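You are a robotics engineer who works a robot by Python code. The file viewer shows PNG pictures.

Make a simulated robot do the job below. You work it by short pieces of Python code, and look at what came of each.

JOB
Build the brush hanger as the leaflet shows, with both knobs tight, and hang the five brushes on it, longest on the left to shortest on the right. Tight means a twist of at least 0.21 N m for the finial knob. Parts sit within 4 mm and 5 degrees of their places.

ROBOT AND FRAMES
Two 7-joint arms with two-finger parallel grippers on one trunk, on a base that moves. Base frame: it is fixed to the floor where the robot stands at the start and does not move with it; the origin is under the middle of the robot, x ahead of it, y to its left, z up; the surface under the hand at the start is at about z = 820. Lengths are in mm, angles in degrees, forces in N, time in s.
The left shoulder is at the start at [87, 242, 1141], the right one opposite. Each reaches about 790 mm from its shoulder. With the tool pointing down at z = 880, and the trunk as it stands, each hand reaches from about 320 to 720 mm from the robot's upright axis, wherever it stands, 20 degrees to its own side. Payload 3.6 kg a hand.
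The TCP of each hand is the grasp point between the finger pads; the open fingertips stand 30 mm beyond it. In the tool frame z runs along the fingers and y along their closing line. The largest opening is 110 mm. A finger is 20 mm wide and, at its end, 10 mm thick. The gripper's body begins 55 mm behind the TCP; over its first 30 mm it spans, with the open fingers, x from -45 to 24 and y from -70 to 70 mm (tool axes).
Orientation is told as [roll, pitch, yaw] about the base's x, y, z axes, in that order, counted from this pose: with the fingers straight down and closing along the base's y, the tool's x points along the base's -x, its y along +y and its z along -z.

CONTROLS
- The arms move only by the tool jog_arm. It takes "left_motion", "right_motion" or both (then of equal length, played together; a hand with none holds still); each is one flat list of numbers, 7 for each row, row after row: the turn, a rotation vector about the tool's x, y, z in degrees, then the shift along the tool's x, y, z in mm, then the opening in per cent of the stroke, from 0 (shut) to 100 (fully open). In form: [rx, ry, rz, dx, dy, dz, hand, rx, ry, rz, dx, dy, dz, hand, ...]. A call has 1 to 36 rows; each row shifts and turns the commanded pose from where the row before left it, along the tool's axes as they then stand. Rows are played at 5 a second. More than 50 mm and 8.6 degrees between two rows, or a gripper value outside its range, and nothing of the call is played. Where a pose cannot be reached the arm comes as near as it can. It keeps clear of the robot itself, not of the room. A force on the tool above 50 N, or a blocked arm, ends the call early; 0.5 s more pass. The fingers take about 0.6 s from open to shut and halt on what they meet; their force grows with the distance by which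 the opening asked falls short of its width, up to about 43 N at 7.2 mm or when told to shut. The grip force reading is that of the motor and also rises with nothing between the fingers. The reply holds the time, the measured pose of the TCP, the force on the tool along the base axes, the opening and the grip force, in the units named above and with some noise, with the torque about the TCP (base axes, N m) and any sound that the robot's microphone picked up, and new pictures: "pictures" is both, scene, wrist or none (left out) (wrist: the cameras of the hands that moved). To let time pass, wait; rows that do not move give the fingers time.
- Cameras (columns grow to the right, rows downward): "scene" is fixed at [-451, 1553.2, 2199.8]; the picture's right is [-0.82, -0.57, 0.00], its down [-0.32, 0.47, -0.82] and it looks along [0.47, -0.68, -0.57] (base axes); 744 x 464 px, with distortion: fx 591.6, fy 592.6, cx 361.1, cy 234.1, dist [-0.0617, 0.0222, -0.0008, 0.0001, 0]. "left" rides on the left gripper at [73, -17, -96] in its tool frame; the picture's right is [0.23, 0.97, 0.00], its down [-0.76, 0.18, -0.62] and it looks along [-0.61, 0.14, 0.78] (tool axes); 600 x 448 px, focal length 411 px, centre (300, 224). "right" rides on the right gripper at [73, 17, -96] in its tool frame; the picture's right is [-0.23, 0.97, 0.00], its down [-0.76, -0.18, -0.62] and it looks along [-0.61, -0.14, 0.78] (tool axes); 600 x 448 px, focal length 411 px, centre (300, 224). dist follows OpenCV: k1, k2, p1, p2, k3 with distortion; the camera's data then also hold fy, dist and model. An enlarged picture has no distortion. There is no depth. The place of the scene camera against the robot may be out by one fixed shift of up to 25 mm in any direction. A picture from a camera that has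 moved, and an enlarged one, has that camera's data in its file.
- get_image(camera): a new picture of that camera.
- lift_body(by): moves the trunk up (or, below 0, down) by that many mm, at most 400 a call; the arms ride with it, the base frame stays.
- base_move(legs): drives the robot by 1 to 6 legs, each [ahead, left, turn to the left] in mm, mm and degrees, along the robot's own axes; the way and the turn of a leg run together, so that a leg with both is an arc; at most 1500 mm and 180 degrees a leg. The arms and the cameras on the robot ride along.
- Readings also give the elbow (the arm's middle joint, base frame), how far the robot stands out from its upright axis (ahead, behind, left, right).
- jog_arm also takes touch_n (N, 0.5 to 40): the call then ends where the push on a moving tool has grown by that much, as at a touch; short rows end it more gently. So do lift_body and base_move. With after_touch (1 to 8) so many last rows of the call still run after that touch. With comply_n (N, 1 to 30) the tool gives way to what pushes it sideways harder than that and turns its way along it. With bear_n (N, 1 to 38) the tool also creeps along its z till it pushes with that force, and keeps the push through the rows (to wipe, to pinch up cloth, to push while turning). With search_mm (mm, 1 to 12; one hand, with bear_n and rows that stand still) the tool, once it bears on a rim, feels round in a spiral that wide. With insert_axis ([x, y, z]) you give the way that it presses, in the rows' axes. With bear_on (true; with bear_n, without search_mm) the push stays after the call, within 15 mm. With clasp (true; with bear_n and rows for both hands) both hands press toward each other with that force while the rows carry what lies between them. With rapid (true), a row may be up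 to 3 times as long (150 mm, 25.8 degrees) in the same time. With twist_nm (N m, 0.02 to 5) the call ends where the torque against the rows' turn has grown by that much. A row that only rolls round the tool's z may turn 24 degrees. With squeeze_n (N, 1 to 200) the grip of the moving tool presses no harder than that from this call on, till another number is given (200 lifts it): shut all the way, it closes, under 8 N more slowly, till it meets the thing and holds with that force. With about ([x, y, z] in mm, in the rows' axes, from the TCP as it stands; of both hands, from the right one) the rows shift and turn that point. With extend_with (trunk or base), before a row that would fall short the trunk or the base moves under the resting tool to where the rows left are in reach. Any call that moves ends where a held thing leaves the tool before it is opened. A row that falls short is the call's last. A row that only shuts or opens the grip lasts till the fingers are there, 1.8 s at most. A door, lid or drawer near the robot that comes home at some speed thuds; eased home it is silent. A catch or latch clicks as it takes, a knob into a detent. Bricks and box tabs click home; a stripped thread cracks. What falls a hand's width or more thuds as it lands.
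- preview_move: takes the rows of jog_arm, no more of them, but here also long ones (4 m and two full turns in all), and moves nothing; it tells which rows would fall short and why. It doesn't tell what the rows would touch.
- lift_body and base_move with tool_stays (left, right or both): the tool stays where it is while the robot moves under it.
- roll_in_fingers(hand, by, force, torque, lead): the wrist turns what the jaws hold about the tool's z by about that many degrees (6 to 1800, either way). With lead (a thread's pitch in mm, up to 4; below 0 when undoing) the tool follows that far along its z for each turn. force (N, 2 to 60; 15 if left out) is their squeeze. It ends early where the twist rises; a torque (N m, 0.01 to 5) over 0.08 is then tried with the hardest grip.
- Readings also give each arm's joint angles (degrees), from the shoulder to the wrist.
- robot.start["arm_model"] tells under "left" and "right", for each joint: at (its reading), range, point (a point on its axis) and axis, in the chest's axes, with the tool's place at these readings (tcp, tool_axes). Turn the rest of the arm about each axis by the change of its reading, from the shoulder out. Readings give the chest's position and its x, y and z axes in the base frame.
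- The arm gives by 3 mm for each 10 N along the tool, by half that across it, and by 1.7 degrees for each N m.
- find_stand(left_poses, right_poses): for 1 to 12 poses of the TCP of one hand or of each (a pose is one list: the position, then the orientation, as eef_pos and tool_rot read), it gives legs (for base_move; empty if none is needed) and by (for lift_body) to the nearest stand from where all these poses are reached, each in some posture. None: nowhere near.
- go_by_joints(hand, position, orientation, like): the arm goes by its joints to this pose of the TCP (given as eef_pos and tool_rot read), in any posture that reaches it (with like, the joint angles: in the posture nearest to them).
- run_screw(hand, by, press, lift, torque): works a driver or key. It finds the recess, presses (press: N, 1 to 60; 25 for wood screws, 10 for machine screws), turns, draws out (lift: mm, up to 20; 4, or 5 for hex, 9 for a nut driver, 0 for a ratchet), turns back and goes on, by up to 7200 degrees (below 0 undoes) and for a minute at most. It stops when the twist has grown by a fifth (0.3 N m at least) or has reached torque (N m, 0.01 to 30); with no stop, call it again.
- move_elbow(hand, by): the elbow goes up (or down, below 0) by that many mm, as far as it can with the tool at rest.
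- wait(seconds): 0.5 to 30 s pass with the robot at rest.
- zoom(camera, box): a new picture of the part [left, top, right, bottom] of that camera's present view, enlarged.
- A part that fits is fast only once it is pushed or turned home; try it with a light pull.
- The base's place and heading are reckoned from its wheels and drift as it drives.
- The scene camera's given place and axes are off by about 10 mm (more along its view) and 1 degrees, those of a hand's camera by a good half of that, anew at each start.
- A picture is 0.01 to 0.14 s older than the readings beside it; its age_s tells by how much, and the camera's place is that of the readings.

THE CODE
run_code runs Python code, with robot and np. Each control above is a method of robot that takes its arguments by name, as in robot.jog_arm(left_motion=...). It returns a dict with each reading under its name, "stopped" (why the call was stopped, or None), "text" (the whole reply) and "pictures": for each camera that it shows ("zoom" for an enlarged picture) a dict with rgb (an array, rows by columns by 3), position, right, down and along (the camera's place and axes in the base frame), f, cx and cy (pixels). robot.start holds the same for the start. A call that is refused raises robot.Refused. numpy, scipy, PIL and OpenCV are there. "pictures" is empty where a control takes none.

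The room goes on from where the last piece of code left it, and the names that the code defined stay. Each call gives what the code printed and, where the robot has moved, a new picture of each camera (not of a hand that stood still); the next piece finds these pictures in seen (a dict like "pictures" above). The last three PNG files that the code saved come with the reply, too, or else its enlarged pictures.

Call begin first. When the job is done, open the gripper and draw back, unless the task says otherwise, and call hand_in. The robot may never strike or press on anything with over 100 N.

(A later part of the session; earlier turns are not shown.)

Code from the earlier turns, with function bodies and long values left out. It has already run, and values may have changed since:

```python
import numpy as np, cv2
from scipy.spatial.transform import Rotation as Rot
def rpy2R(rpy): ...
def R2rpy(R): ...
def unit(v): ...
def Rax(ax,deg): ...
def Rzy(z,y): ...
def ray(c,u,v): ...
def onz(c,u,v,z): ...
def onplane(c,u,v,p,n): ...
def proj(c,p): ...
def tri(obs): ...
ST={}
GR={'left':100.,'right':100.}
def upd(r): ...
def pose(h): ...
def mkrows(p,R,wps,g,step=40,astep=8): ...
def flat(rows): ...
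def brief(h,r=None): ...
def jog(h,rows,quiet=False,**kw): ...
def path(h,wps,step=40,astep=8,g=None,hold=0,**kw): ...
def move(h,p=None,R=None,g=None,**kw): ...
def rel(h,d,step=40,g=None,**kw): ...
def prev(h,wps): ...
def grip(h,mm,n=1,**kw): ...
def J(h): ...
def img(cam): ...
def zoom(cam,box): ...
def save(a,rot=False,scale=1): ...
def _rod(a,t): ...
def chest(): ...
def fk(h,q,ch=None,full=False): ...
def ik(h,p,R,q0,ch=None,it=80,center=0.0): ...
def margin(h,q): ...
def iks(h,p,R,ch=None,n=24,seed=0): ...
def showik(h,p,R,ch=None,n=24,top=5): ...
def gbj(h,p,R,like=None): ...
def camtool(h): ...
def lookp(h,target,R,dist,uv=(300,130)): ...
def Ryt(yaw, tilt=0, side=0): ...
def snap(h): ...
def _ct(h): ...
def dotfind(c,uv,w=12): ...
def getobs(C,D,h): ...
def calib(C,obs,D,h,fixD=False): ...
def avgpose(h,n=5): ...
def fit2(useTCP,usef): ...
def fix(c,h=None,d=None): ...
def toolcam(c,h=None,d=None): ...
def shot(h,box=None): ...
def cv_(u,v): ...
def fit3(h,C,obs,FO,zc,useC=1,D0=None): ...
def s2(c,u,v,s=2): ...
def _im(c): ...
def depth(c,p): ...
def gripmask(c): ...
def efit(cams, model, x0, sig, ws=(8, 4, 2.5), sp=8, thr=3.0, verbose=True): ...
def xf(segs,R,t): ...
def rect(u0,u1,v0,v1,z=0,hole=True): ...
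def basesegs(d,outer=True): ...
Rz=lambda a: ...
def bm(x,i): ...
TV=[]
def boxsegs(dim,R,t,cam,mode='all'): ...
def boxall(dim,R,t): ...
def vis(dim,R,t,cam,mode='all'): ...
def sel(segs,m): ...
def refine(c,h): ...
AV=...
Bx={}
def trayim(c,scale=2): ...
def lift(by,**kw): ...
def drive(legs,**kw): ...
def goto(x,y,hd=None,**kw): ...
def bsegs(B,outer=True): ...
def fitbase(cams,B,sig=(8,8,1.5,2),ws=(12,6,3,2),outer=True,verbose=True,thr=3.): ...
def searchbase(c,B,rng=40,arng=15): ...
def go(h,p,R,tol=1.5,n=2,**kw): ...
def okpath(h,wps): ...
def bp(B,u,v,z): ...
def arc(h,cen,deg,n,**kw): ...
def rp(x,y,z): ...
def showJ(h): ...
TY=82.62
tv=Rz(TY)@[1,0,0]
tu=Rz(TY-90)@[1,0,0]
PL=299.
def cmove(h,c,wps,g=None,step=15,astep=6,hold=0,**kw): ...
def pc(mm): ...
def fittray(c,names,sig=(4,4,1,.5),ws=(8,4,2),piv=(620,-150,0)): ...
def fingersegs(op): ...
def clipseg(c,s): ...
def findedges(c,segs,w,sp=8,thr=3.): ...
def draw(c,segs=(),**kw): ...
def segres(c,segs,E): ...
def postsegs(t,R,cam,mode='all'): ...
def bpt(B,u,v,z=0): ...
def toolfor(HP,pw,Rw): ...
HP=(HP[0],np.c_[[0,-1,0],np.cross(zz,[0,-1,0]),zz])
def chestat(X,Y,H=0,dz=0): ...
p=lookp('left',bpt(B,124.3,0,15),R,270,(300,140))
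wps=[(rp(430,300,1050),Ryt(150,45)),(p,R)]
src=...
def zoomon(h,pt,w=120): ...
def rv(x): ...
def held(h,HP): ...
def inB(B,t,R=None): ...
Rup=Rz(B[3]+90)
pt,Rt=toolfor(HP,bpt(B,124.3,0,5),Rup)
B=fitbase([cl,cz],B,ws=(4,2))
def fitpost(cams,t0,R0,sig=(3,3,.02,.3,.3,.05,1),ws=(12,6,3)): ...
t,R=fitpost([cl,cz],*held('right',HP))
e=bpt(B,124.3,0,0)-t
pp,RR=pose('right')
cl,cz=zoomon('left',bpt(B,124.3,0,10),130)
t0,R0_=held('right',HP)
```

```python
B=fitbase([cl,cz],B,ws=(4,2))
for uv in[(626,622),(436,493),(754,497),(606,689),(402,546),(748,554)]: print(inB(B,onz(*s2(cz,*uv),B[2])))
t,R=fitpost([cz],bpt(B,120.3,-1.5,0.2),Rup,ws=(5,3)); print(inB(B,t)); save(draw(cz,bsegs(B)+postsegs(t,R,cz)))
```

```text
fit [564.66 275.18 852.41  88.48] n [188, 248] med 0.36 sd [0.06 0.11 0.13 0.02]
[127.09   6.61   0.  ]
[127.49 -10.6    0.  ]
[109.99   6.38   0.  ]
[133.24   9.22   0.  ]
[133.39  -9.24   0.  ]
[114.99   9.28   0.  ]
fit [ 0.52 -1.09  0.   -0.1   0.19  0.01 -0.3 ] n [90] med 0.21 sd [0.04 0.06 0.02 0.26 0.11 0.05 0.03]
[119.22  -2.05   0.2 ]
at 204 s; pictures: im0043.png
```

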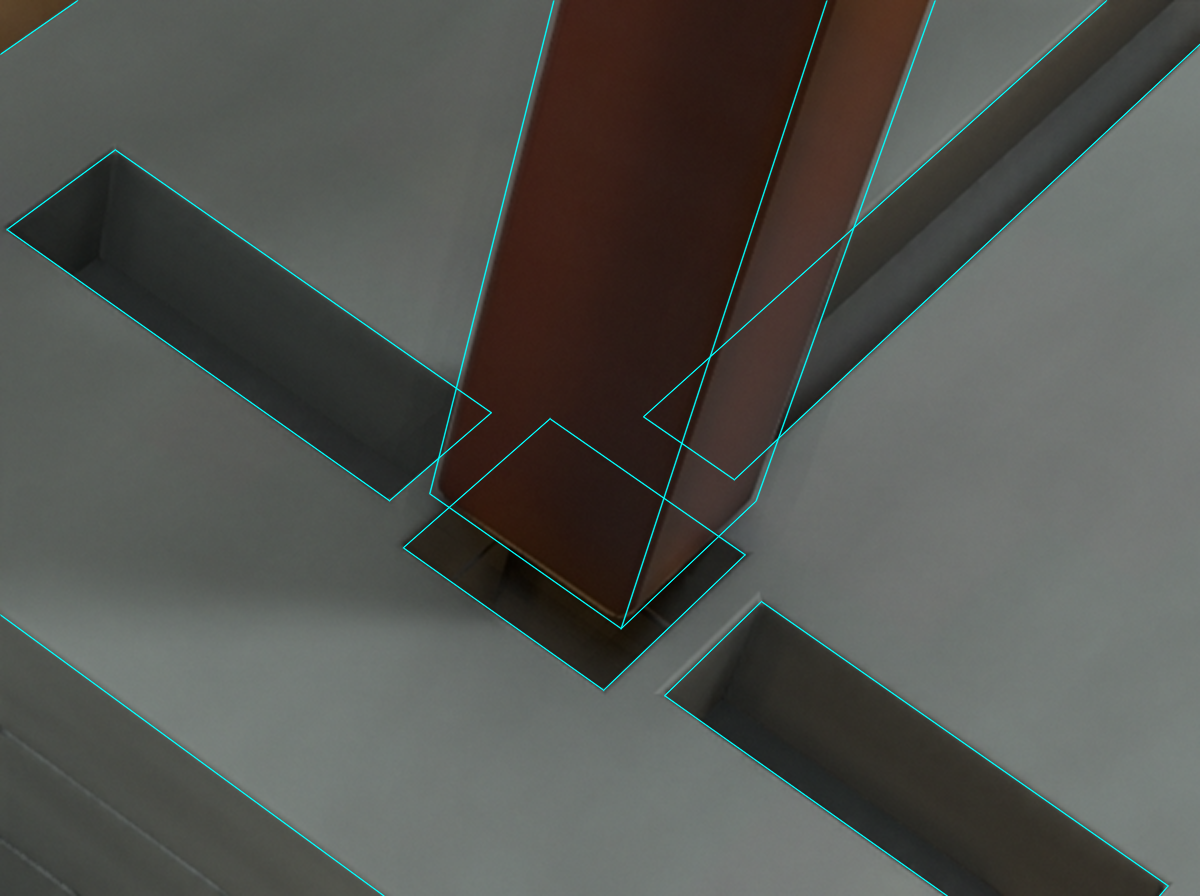

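```python
def bvec(B,u,v,z=0): return Rz(B[3])@np.array([u,v,z],float)
pp,RR=pose('right'); d=bvec(B,4.8,1.9)
path('right',[(pp+[0,0,2.5],RR),(pp+d+[0,0,2.5],RR)],step=2.5,hold=2)
cz0=zoomon('left',bpt(B,124.3,0,10),130)[1]
r=rel('right',[0,0,-10],step=1.5,touch_n=4)
cl,cz=zoomon('left',bpt(B,124.3,0,10),130)
t0,R0_=held('right',HP); print(inB(B,t0)); save(np.hstack([cz0['rgb'],cz['rgb']]),scale=1.5)
```

```text
R t=205 p=[567.2 380.4 972. ] rot=[  0.   64.5 -91.3] F=[-0.4 -0.7 -1. ] M=[-0.01 -0.01  0.01] op=17.1 gf=43.0 
   > right joints allow a turn about the tool's z of: [310.0, -100.0]
R t=207 p=[566.8 379.5 962.4] rot=[  0.1  64.4 -91.2] F=[ 0.4 -0.9 -0.4] M=[-0.08 -0.1  -0.05] op=17.1 gf=43.0 
   > right joints allow a turn about the tool's z of: [310.0, -100.0]
[123.6    0.62  -6.57]
at 207 s; pictures: scene, right, im0044.png
```

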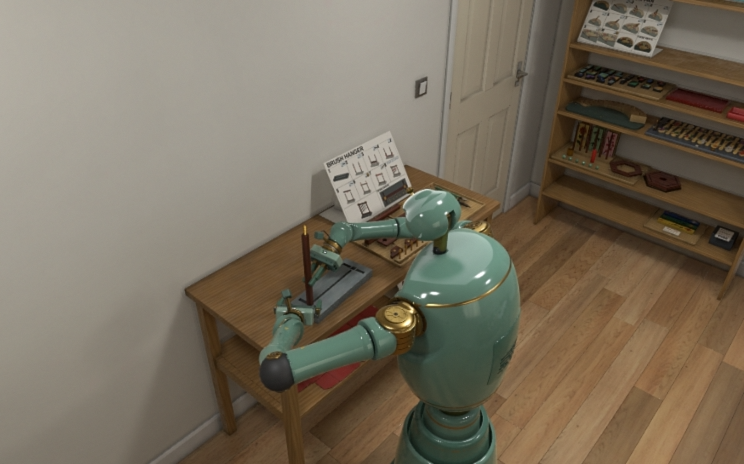

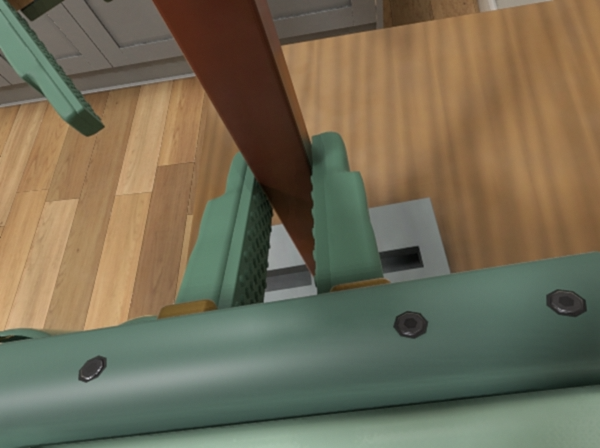

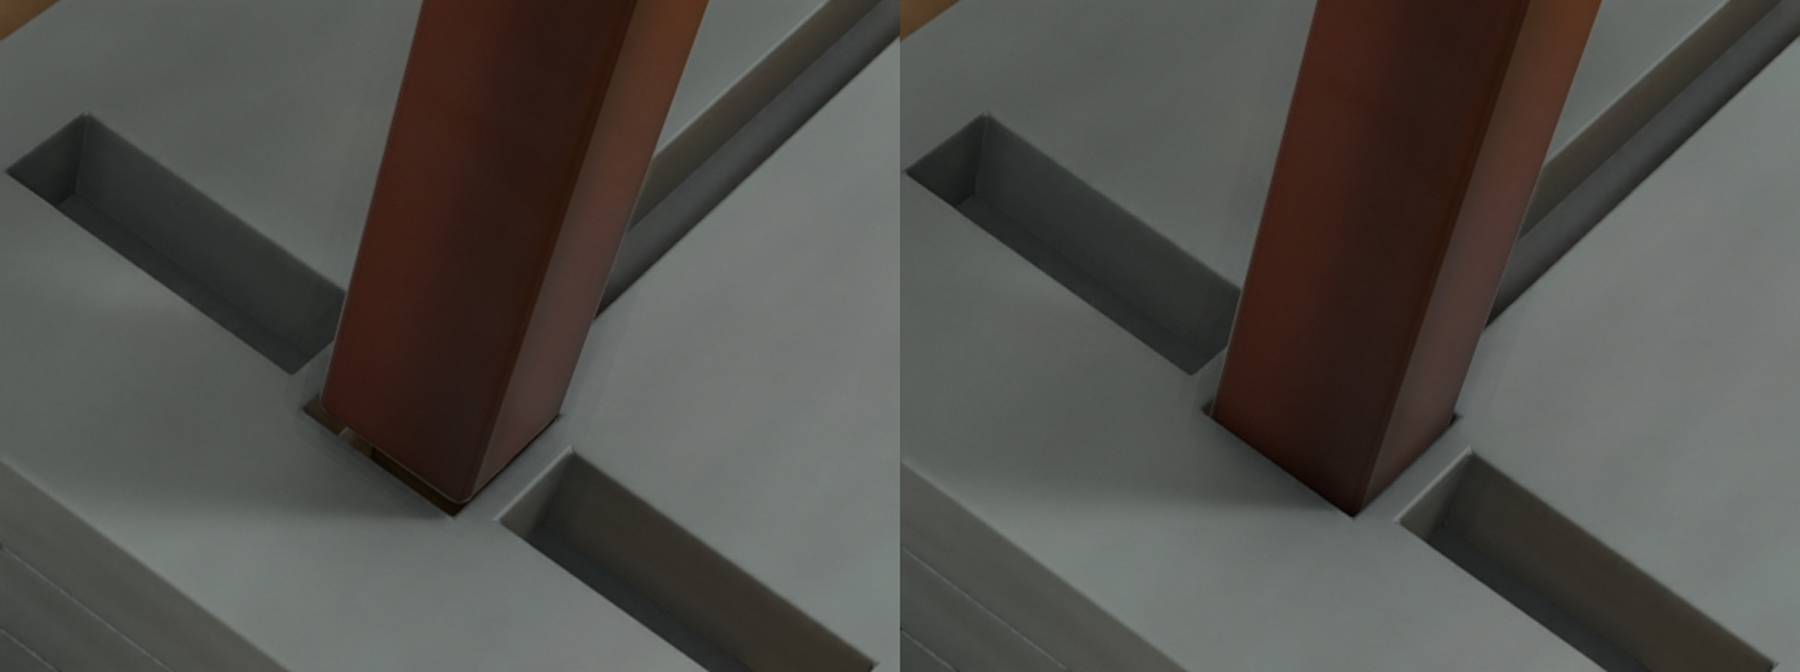

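```python
def rep(h,HP,r=None):
    t0,R0_=held(h,HP); print('   part in B',inB(B,t0),'F',ST[h+'_contact_force'],'M',ST[h+'_moment'])
for i in range(6):
    r=rel('right',[0,0,-5],step=1.7,touch_n=12,quiet=True); rep('right',HP)
    if r['stopped']: break
upd(robot.wait(seconds=0.5)); rep('right',HP)
```

```text
part in B [124.62  -0.26 -12.1 ] F [-1.9, -1.1, -0.5] M [-0.09, 0.03, -0.01]
   part in B [123.83  -0.47 -18.07] F [-0.2, 0.0, -1.9] M [0.01, 0.02, -0.01]
   part in B [124.32  -0.37 -22.64] F [0.0, -1.0, -0.3] M [-0.13, -0.07, -0.01]
   part in B [123.73  -0.19 -23.47] F [0.4, -1.8, 4.7] M [-0.14, 0.02, -0.02]
   part in B [123.63  -0.52 -23.6 ] F [0.6, -2.4, 16.4] M [-0.04, 0.06, -0.02]
   part in B [126.25  -0.32 -24.14] F [1.3, -1.1, 26.8] M [0.29, 0.09, 0.0]
   part in B [126.45  -0.33 -24.2 ] F [0.7, -1.4, 25.6] M [0.25, 0.02, 0.0]
at 213 s; pictures: scene, right
```

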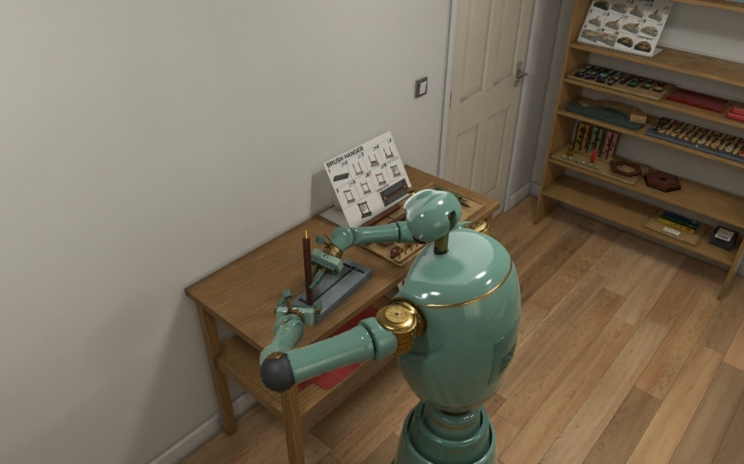

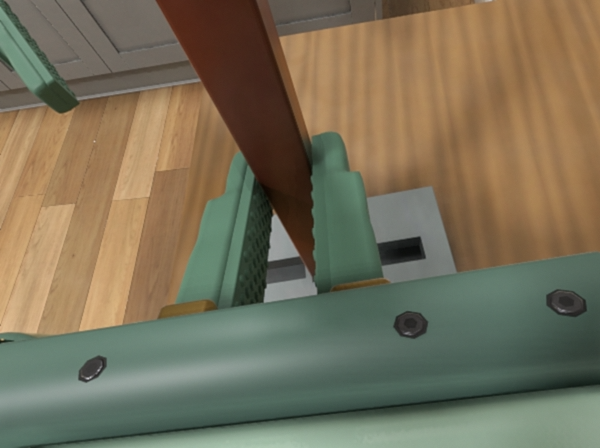

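```python
def ease(h,axis=(0,0,1),to=2.0,k=0.33,n=4):
    axis=unit(axis)
    for i in range(n):
        f=np.array(ST[h+'_contact_force'])@axis
        if f<to+1: break
        rel(h,axis*(f-to)*k,step=3,quiet=True,hold=2)
    print('eased',ST[h+'_contact_force'])
ease('right'); rep('right',HP)
grip('right',40,n=2)
pp,RR=pose('right'); path('right',[(pp-bvec(B,70,0,-10),RR)],step=15)
cl=shot('left'); t,R=fitpost([cl],bpt(B,124.3,0,-24),Rup,sig=(.5,.5,0.01,2,2,.05,.3),ws=(5,3)); print(inB(B,t))
```

```text
eased [1.6, 2.1, 0.8]
   part in B [125.93  -0.31 -23.29] F [1.6, 2.1, 0.8] M [0.17, -0.13, 0.0]
R t=217 p=[566.8 379.3 944.3] rot=[ -0.5  64.5 -91.8] F=[ 0.6 -0.2  0.2] M=[ 0.    0.04 -0.01] op=40.1 gf=0.0 
   > right joints allow a turn about the tool's z of: [310.0, -100.0]
R t=218 p=[565.5 310.5 952.3] rot=[ -0.3  64.7 -91.7] F=[ 0.2 -0.1  0.3] M=[ 0.04  0.01 -0.01] op=40.1 gf=0.1 
   > right joints allow a turn about the tool's z of: [310.0, -90.0]
fit [ 0.01 -0.07 -0.    1.13  0.62  0.   -0.29] n [43] med 0.09 sd [0.27 0.47 0.01 1.2  0.51 0.05 0.19]
[124.23  -0.02 -24.  ]
at 218 s; pictures: scene, right
```

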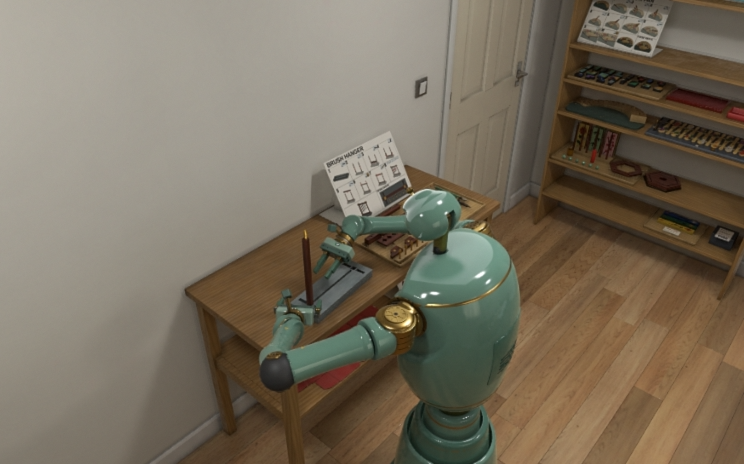

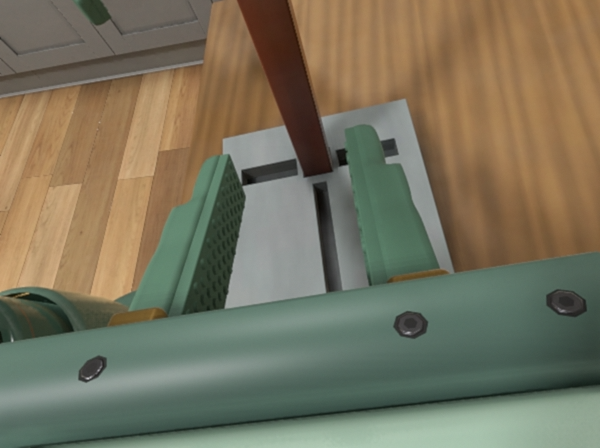

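```python
path('left',[([420,600,1030],Ryt(135,55)),(rp(350,320,1080),Ryt(180,10))],quiet=True); showJ('left')
path('right',[([540,240,1050],pose('right')[1]),(rp(480,-230,1080),Ryt(200,30))],quiet=True); showJ('right')
goto(65,90)
x=Bx['post2'].copy(); foot=x[:3]+tv*PL/2
Rg=Ryt(TY,-25); tip=foot-tv*105+[0,0,-7]; pg=tip-Rg[:,2]*30; print(pg)
wps=[([570,-170,1060],Ryt(140,0)),(pg+[-30,0,110],Rg)]
if okpath('right',wps+[(pg+[0,0,50],Rg),(pg,Rg)]): path('right',wps,g=pc(25),hold=2); showJ('right')
cr=shot('right'); T,dy,S_=fittray(cr,['post2','bar','panel']); save(draw(cr,S_))
```

```text
J left [ 105.1   90.5 -101.   144.    81.7  -33.2 -157.9] elbow [139.3, 914.6, 1138.6]
   J right [ 104.    63.8  -71.6  127.9 -128.5  101.3   13. ] elbow [266.3, -147.5, 1160.2]
drive [70.6, 86.0, -0.6] None t 224.7
[ 684.5  -153.46  862.19]
R t=228 p=[ 652.8 -152.   971.9] rot=[  0.4 -25.2  82.5] F=[-0.4  0.1 -0.9] M=[-0.03 -0.02  0.02] op=24.9 gf=0.1 
   > right joints allow a turn about the tool's z of: [90.0, -270.0]
   J right [  80.2   42.4  -55.4   80.5 -125.1  111.    94.6] elbow [392.2, -349.2, 1071.2]
fit [-2.65 -2.02  1.24 -0.29] n [93] med 0.22 sd [0.18 0.37 0.28 0.13]
at 229 s; pictures: scene, right, left, im0045.png
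```

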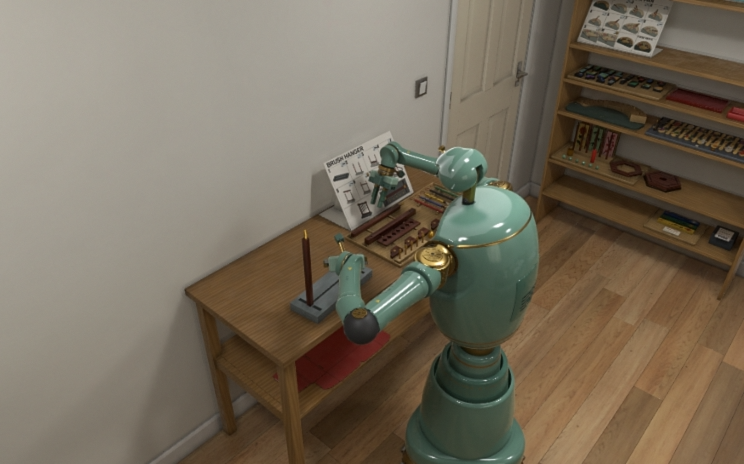

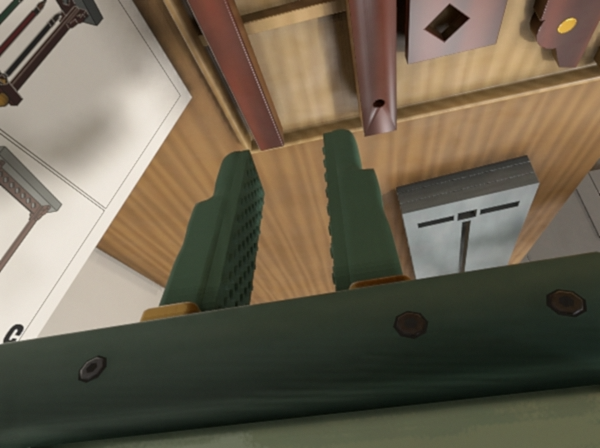

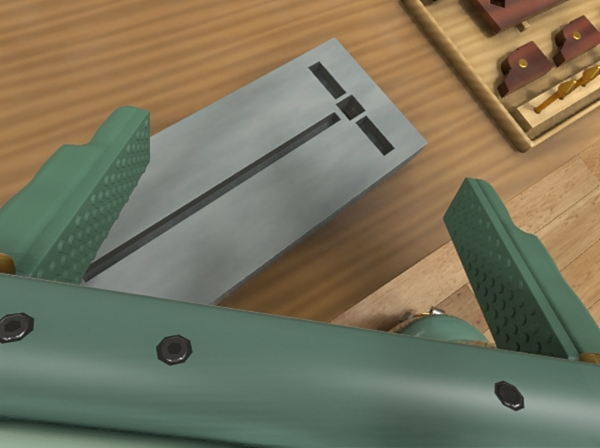

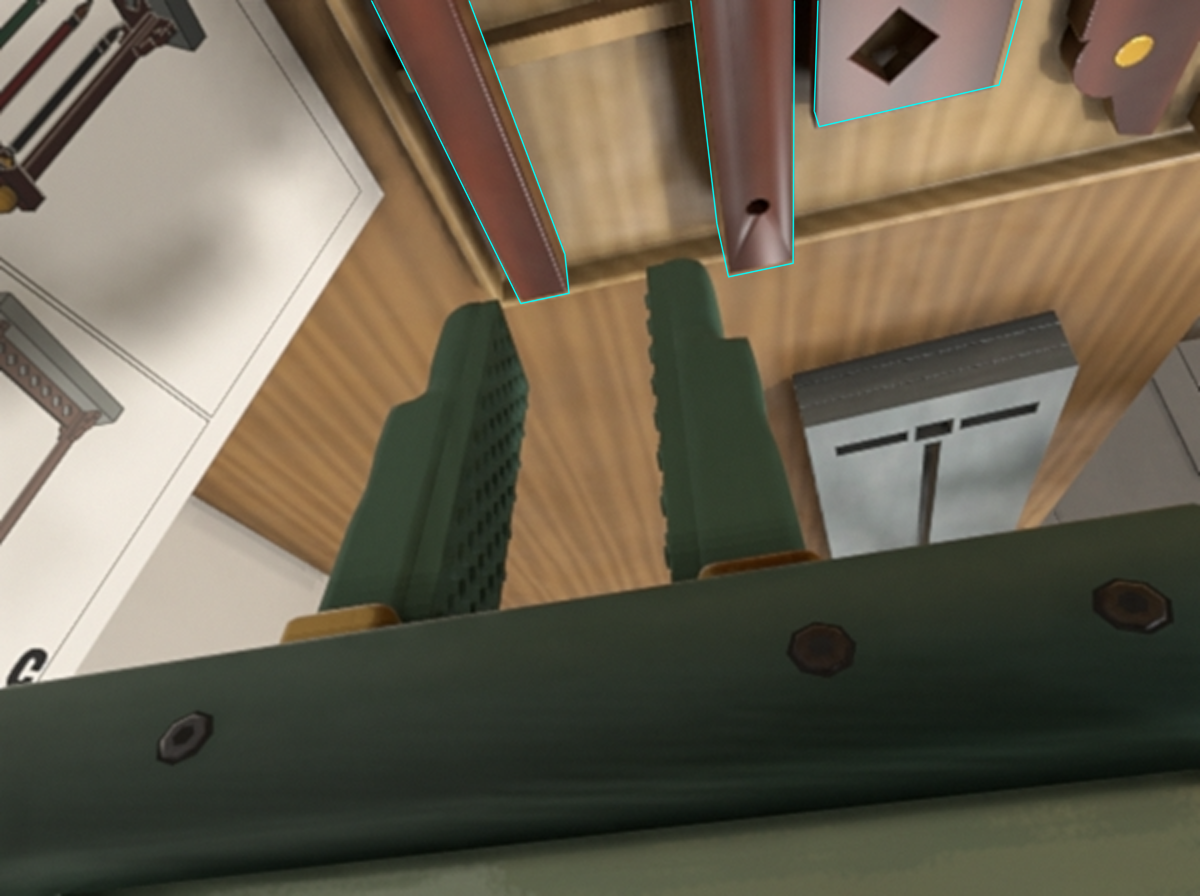

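```python
brief('left'); showJ('left')
src=r'''
class Short(Exception): pass
def jog(h,rows,quiet=False,check=True,**kw):
    r=None
    big=sum(np.linalg.norm(x[3:6]) for x in rows)>25 or sum(np.linalg.norm(x[:3]) for x in rows)>5
    for i in range(0,len(rows),36):
        if check and big:
            t=robot.preview_move(**{h+'_motion':flat(rows[i:i+36])})['text']
            if 'every row is in reach' not in t: raise Short(t[:600])
        r=upd(robot.jog_arm(**{h+'_motion':flat(rows[i:i+36])},**{'pictures':'none',**kw}))
        if r['stopped']: break
    GR[h]=rows[-1][6]
    if not quiet or r['stopped'] or 'short' in r['text'] or 'sound' in r['text']: brief(h,r)
    return r
def brief(h,r=None):
    s=ST
    print(f"{h[0].upper()} t={s['time']:.0f} p={np.array(s[h+'_eef_pos'])} rot={np.array(s[h+'_tool_rot'])} F={np.array(s[h+'_contact_force'])} M={np.array(s[h+'_moment'])} op={s[h+'_opening']} gf={s[h+'_grip_force']}", ('STOP: '+str(r['stopped'])[:150]) if r is not None and r['stopped'] else '')
    if r is not None:
        known=('time','left_','right_','trunk travel','robot x','stands out','chest ','stopped','left joints allow','right joints allow')
        for l in r['text'].split('\n'):
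            if l.strip() and not l.startswith(known): print('   >',l)
'''
exec(src); open('/workdir/h13.py','w').write(src)
a,b,c_=[t[1] for t in TV]
print(tri([s2(a,48,253),s2(b,585,-2),(AV[19],594,35)]))
for uv in[(700,2),(1000,135),(1190,215)]:
    q=onz(*s2(b,*uv),833); print((q-Bx['post2'][:3])@tu)
```

```text
L t=228 p=[ 489.   305.5 1014.6] rot=[  0.4  58.1 132.5] F=[ 0.8 -0.2  0.7] M=[ 0.02  0.03 -0.01] op=110.1 gf=0.0 
   J left [ 105.2   90.4 -101.1  143.9   81.8  -33.2 -158.1] elbow [190.2, 641.2, 1140.1]
(array([717.17, -24.82, 840.57]), array([3.98, 4.74, 0.88]))
22.26060506485848
19.901263500961537
19.20203545563482
at 229 s; pictures: none, as the robot has not moved
```

```python
cl=shot('left'); B1=fitbase([cl],searchbase(cl,B,10,2)); print('slab now',B1,'before',B,'tray shift',T(np.array([620,-150,840.]))-[620,-150,840])
tip=foot-tv*105+[0,0,-1.0]; pg=tip-Rg[:,2]*30
Rg=Ryt(TY+dy*.5,-25)
cmove('right',cr,[(T(pg)+[0,0,30],Rg)],g=pc(24),hold=3,touch_n=5)
cr=shot('right'); T,dy,S_=fittray(cr,['post2','bar','panel']); print(T(pg)-cr['tp'],dy)
r=cmove('right',cr,[(T(pg)+[0,0,22],Rg),(T(pg)+[0,0,1],Rg)],step=4,touch_n=4)
cr=shot('right'); T,dy,S_=fittray(cr,['post2','bar','panel']); print(T(pg)-cr['tp'],dy); save(draw(cr,S_))
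```

```text
fit [565.79 274.07 852.65  88.41] n [184] med 0.05 sd [0.12 0.3  0.35 0.04]
slab now [565.79 274.07 852.65  88.41] before [564.66 275.18 852.41  88.48] tray shift [-2.65 -2.02  1.24]
R t=232 p=[ 683.9 -158.8  899.9] rot=[ -0.5 -24.9  82.9] F=[-0.5 -0.4  0. ] M=[0.02 0.   0.02] op=24.3 gf=0.0 
fit [-1.99 -1.89 -0.6  -0.12] n [118] med 0.31 sd [0.05 0.3  0.11 0.07]
[ -1.28   3.34 -32.64] -0.12228541960369055
R t=235 p=[ 682.4 -154.2  867.5] rot=[  0.  -25.1  82.2] F=[ 0.3 -0.1  0.3] M=[-0.01  0.02  0.04] op=24.3 gf=0.0 
fit [-1.11  0.46 -1.56  0.11] n [138] med 0.40 sd [0.05 0.37 0.08 0.07]
[ 0.97  2.36 -0.77] 0.10909553607578663
at 235 s; pictures: scene, right, im0046.png
```

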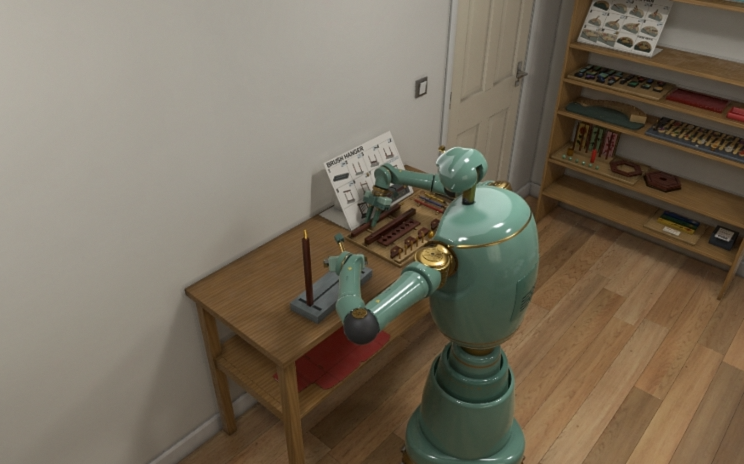

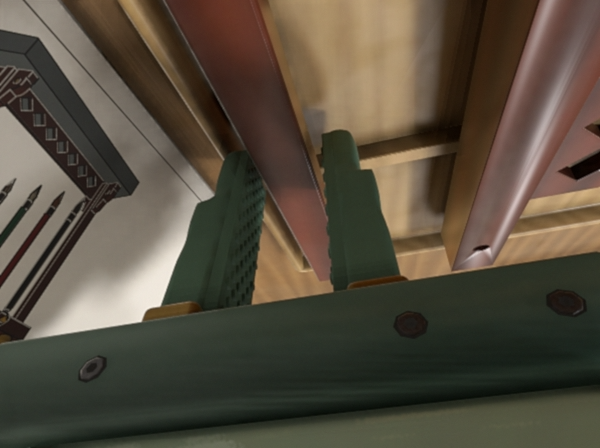

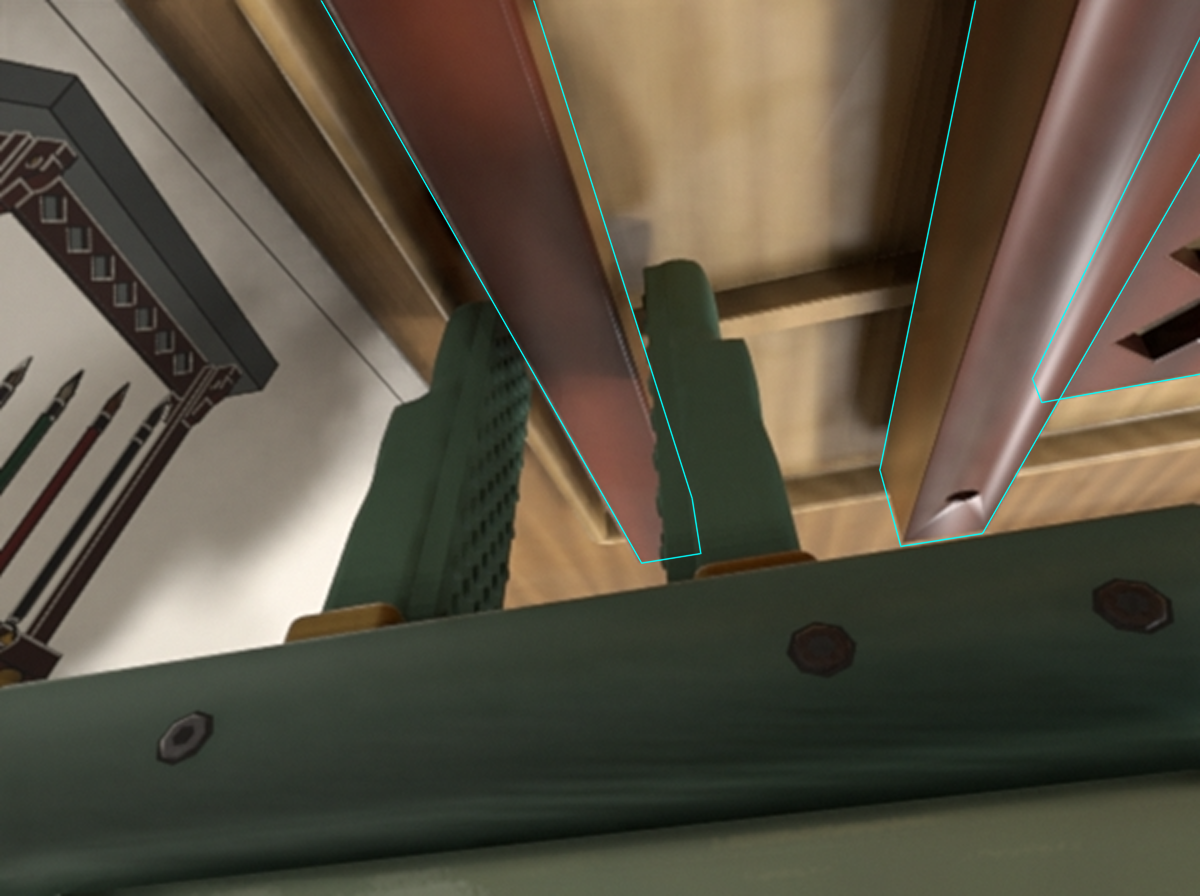

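```python
rel('right',tu*0.5+[0,0,-2],step=1,touch_n=3)
grip('right',0,n=2)
cr=shot('right'); T,dy,S_=fittray(cr,['post2','bar','panel'])
footw=T(foot); Rpost=Rz(dy)@np.c_[tu,np.cross(-tv,tu),-tv]
HP=(cr['tR'].T@(footw-cr['tp']),cr['tR'].T@Rpost); print(HP)
zz=unit(HP[1][:,2]*[1,0,1]); HP=(HP[0]*[1,0,1],np.c_[[0,-1,0],np.cross(zz,[0,-1,0]),zz])
rel('right',[-4,0,35],step=10,touch_n=8)
rel('right',[-40,0,75],step=20,hold=2)
cr=shot('right'); tc=toolcam(cr); save(draw(tc,postsegs(*HP,tc)))
B=B1.copy(); Rup=Rz(B[3]+90); pt,Rt=toolfor(HP,bpt(B,-124.3,0,60),Rup)
wps=[([550,-170,1060],Ryt(TY,-25)),([540,-150,1080],Ryt(130,10)),([540,-130,1080],Ryt(190,35)),([560,-70,1060],Ryt(240,58)),([570,-10,1050],Rt),(pt,Rt)]
print(prev('right',wps))
```

```text
R t=236 p=[ 681.  -155.3  866.2] rot=[  0.  -25.1  82.3] F=[-1.2  0.1  1.7] M=[0.03 0.01 0.03] op=23.9 gf=0.0 STOP: stopped in row 3 (right hand): the force on the tool changed by as much as was asked; the commanded pose now lies on the row's line, as far along as t
R t=237 p=[ 680.8 -155.7  866.4] rot=[  0.  -25.1  82.3] F=[0.7 1.5 1.3] M=[ 0.08  0.02 -0.01] op=17.3 gf=43.1 
fit [-1.95  0.57 -1.42  0.32] n [118] med 0.40 sd [0.06 0.41 0.09 0.07]
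(array([-98.48,  -0.05,  74.93]), array([[-0.01, -0.43,  0.9 ],
       [-1.  ,  0.  , -0.01],
       [ 0.  , -0.9 , -0.43]]))
R t=239 p=[ 677.3 -157.2  900.5] rot=[  0.1 -25.3  82.3] F=[ 0.5  0.1 -0.1] M=[ 0.05  0.   -0.03] op=17.3 gf=42.6 
R t=240 p=[ 640.7 -156.   978.5] rot=[  0.2 -25.3  82.2] F=[ 0.4 -0.1 -1.3] M=[ 0.01  0.   -0.01] op=17.3 gf=43.2 
every row is in reach
at 241 s; pictures: scene, right, im0047.png
```

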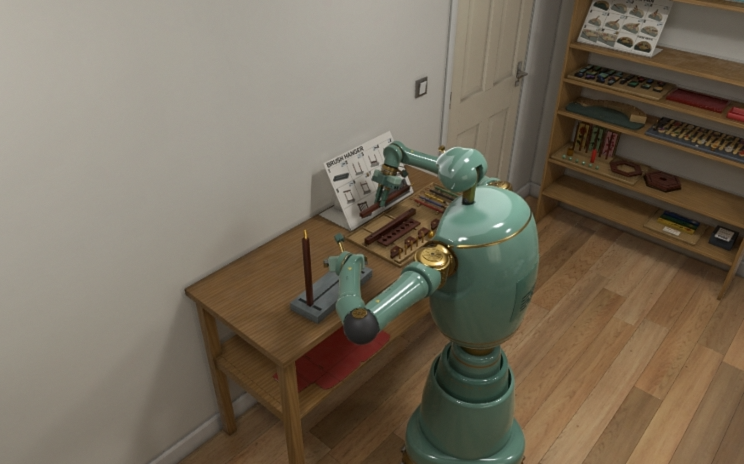

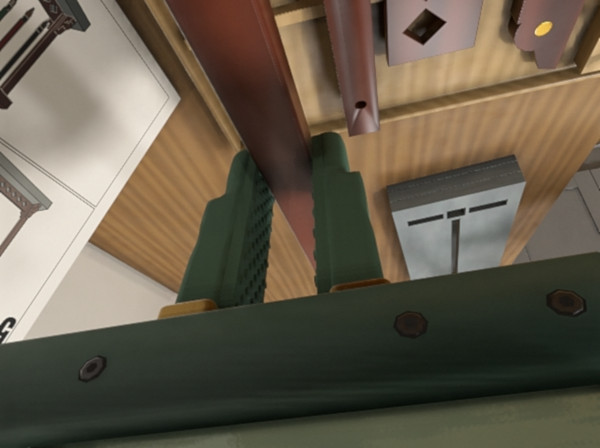

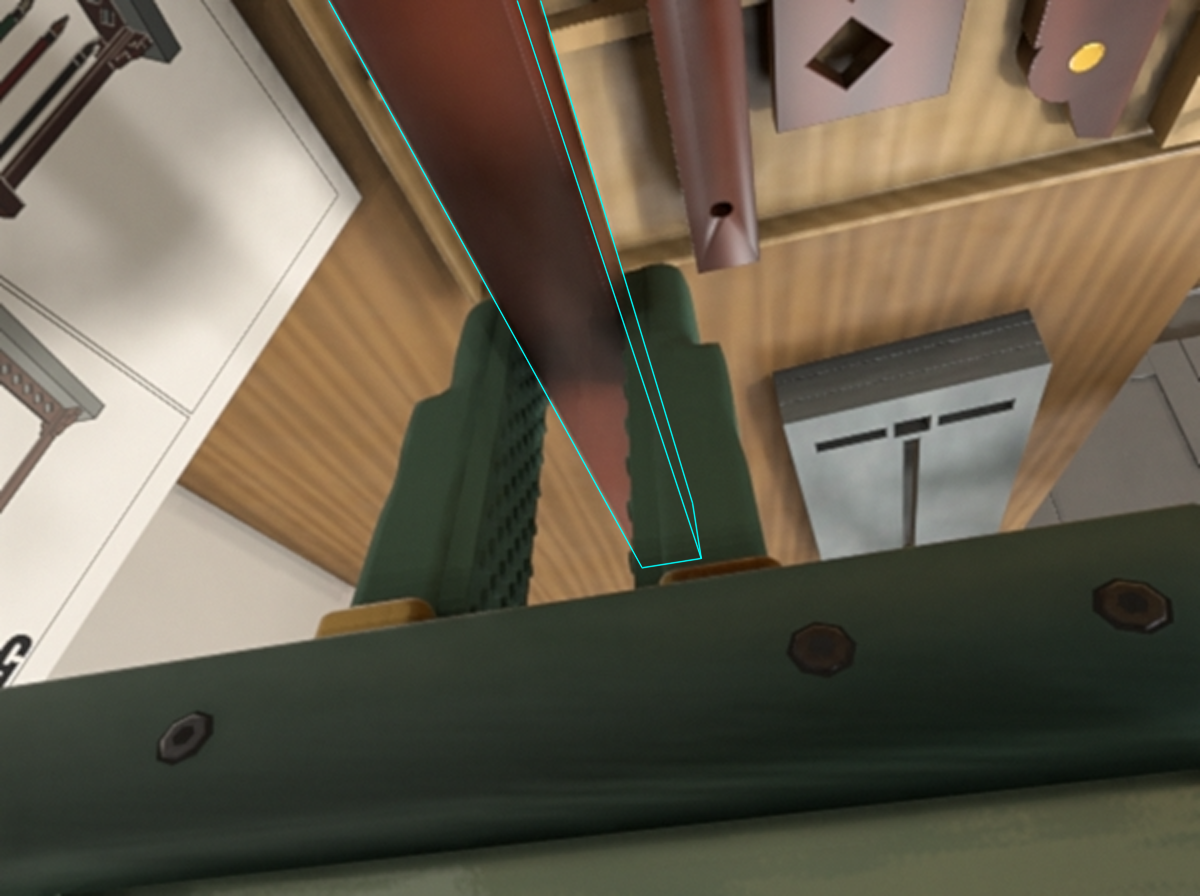

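```python
path('right',wps,step=35,astep=7); showJ('right')
pt,Rt=toolfor(HP,bpt(B,-124.3,0,8),Rup); go('right',pt,Rt,step=15,hold=2,tol=1.2)
cl,cz=zoomon('left',bpt(B,-124.3,0,15),130)
B=fitbase([cl,cz],B,ws=(4,2))
t0,R0_=held('right',HP); print(inB(B,t0))
t,R=fitpost([cz],t0,R0_,ws=(8,4)); print(inB(B,t)); save(draw(cz,bsegs(B)+postsegs(t,R,cz)))
```

```text
R t=249 p=[ 557.8  126.  1030.7] rot=[  0.   64.4 -92. ] F=[-0.1 -0.7  0.3] M=[-0.01 -0.01  0.01] op=17.3 gf=42.6 
   J right [ 83.6  32.1 -73.3 104.4 -87.2  47.6 -42.8] elbow [421.1, -298.8, 1070.7]
R t=252 p=[561.8 123.2 983.1] rot=[  0.   64.9 -91.7] F=[ 0.8 -0.7 -1.1] M=[-0.05  0.    0.  ] op=17.3 gf=42.9 
fit [566.02 273.9  852.35  88.44] n [178, 250] med 0.16 sd [0.06 0.11 0.15 0.02]
[-124.68    0.04    9.78]
fit [-0.59 -1.    0.    0.05  0.16  0.   -0.16] n [89] med 0.21 sd [0.04 0.06 0.02 0.26 0.12 0.05 0.03]
[-125.7     0.6     9.78]
at 252 s; pictures: scene, right, im0048.png
```

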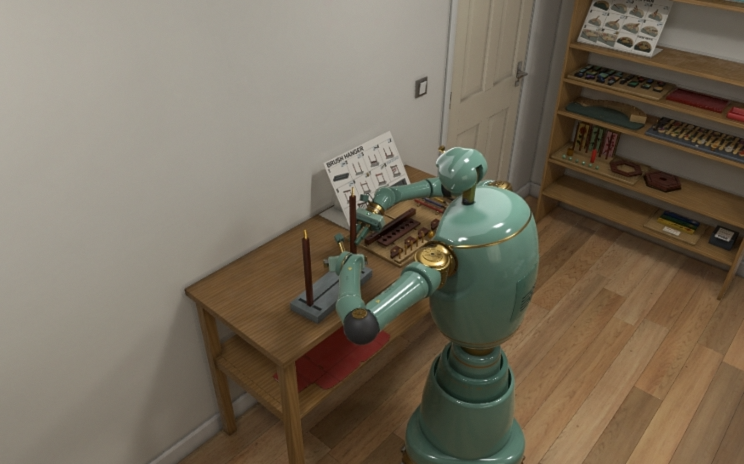

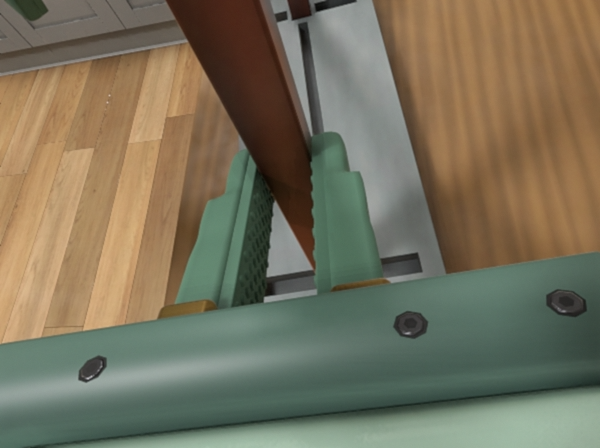

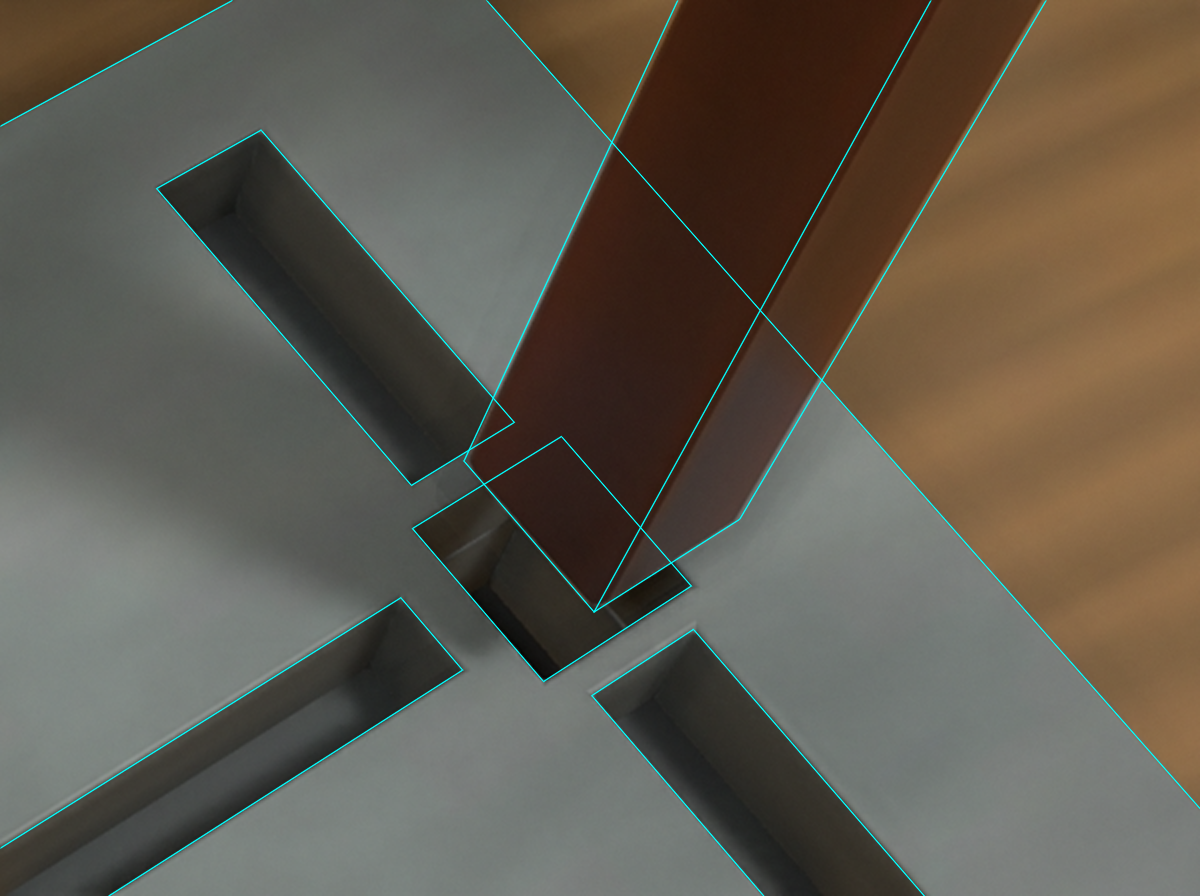

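```python
pp,RR=pose('right'); d=bvec(B,1.3,-0.6)
r=path('right',[(pp+d+[0,0,-5],RR),(pp+d+[0,0,-18],RR)],step=1.5,touch_n=4); rep('right',HP)
cl,cz=zoomon('left',bpt(B,-124.3,0,10),110); save(cz,scale=1.5)
```

```text
R t=255 p=[563.3 124.2 970.8] rot=[  0.   64.7 -91.7] F=[ 0.2 -1.2 -0.1] M=[-0.03 -0.04 -0.01] op=17.3 gf=43.1 STOP: stopped in row 12 (right hand): the force on the tool changed by as much as was asked; the commanded pose now lies on the row's line, as far along as 
   part in B [-124.06   -1.43   -2.61] F [0.2, -1.2, -0.1] M [-0.03, -0.04, -0.01]
at 255 s; pictures: scene, right, im0049.png
```

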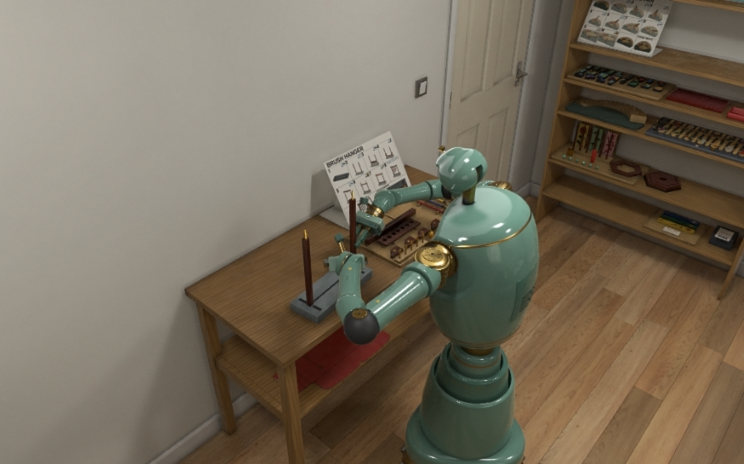

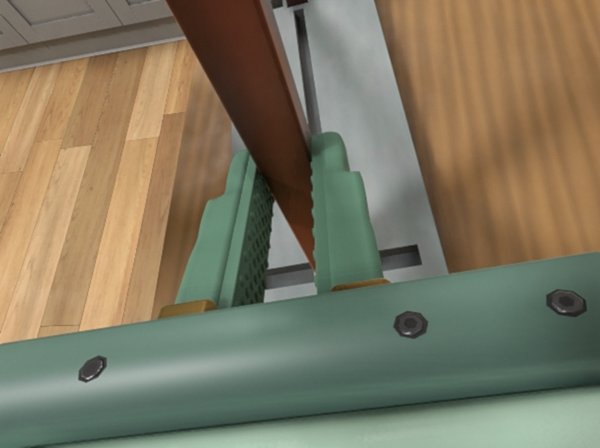

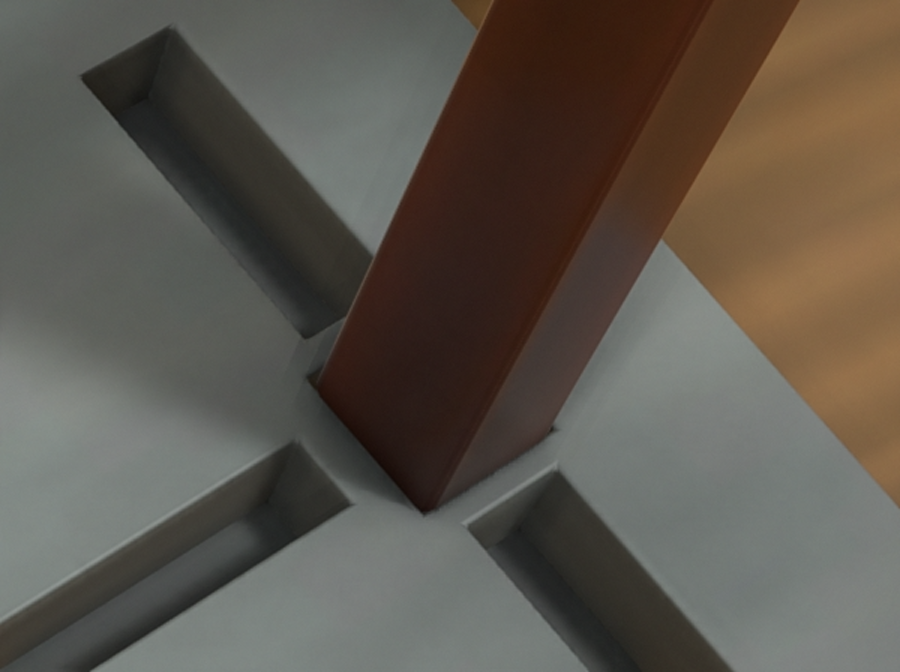

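```python
for i in range(7):
    r=rel('right',[0,0,-5],step=1.7,touch_n=10,quiet=True); rep('right',HP)
    if r['stopped'] or ST['right_contact_force'][2]>10: break
upd(robot.wait(seconds=0.5)); rep('right',HP)
cr=shot('right'); tc=toolcam(cr); save(draw(tc,postsegs(*HP,tc)))
```

```text
part in B [-124.29   -1.2    -7.6 ] F [2.0, -0.8, -1.8] M [-0.12, -0.14, 0.0]
   part in B [-123.05    0.51  -11.64] F [2.8, -1.7, 1.3] M [-0.17, -0.29, -0.04]
   part in B [-124.92    0.17  -17.25] F [0.6, -1.5, 0.1] M [-0.19, -0.05, -0.04]
   part in B [-124.     -0.25  -21.26] F [0.9, -0.1, -0.2] M [-0.08, -0.2, -0.04]
   part in B [-124.61   -0.15  -25.76] F [2.8, -1.1, 3.4] M [-0.02, -0.26, -0.04]
R t=262 p=[561.1 123.5 947.5] rot=[  1.   65.2 -90.8] F=[ 1.2 -2.8  2.8] M=[-0.12 -0.06 -0.01] op=17.3 gf=43.0 STOP: stopped in row 3 (right hand): the force on the tool changed by as much as was asked; the commanded pose now lies on the row's line, as far along as t
   part in B [-123.76   -0.14  -25.67] F [1.2, -2.8, 2.8] M [-0.12, -0.06, -0.01]
   part in B [-124.3    -0.18  -25.76] F [2.6, -0.5, 2.0] M [0.05, -0.23, -0.09]
at 262 s; pictures: scene, right, im0050.png
```

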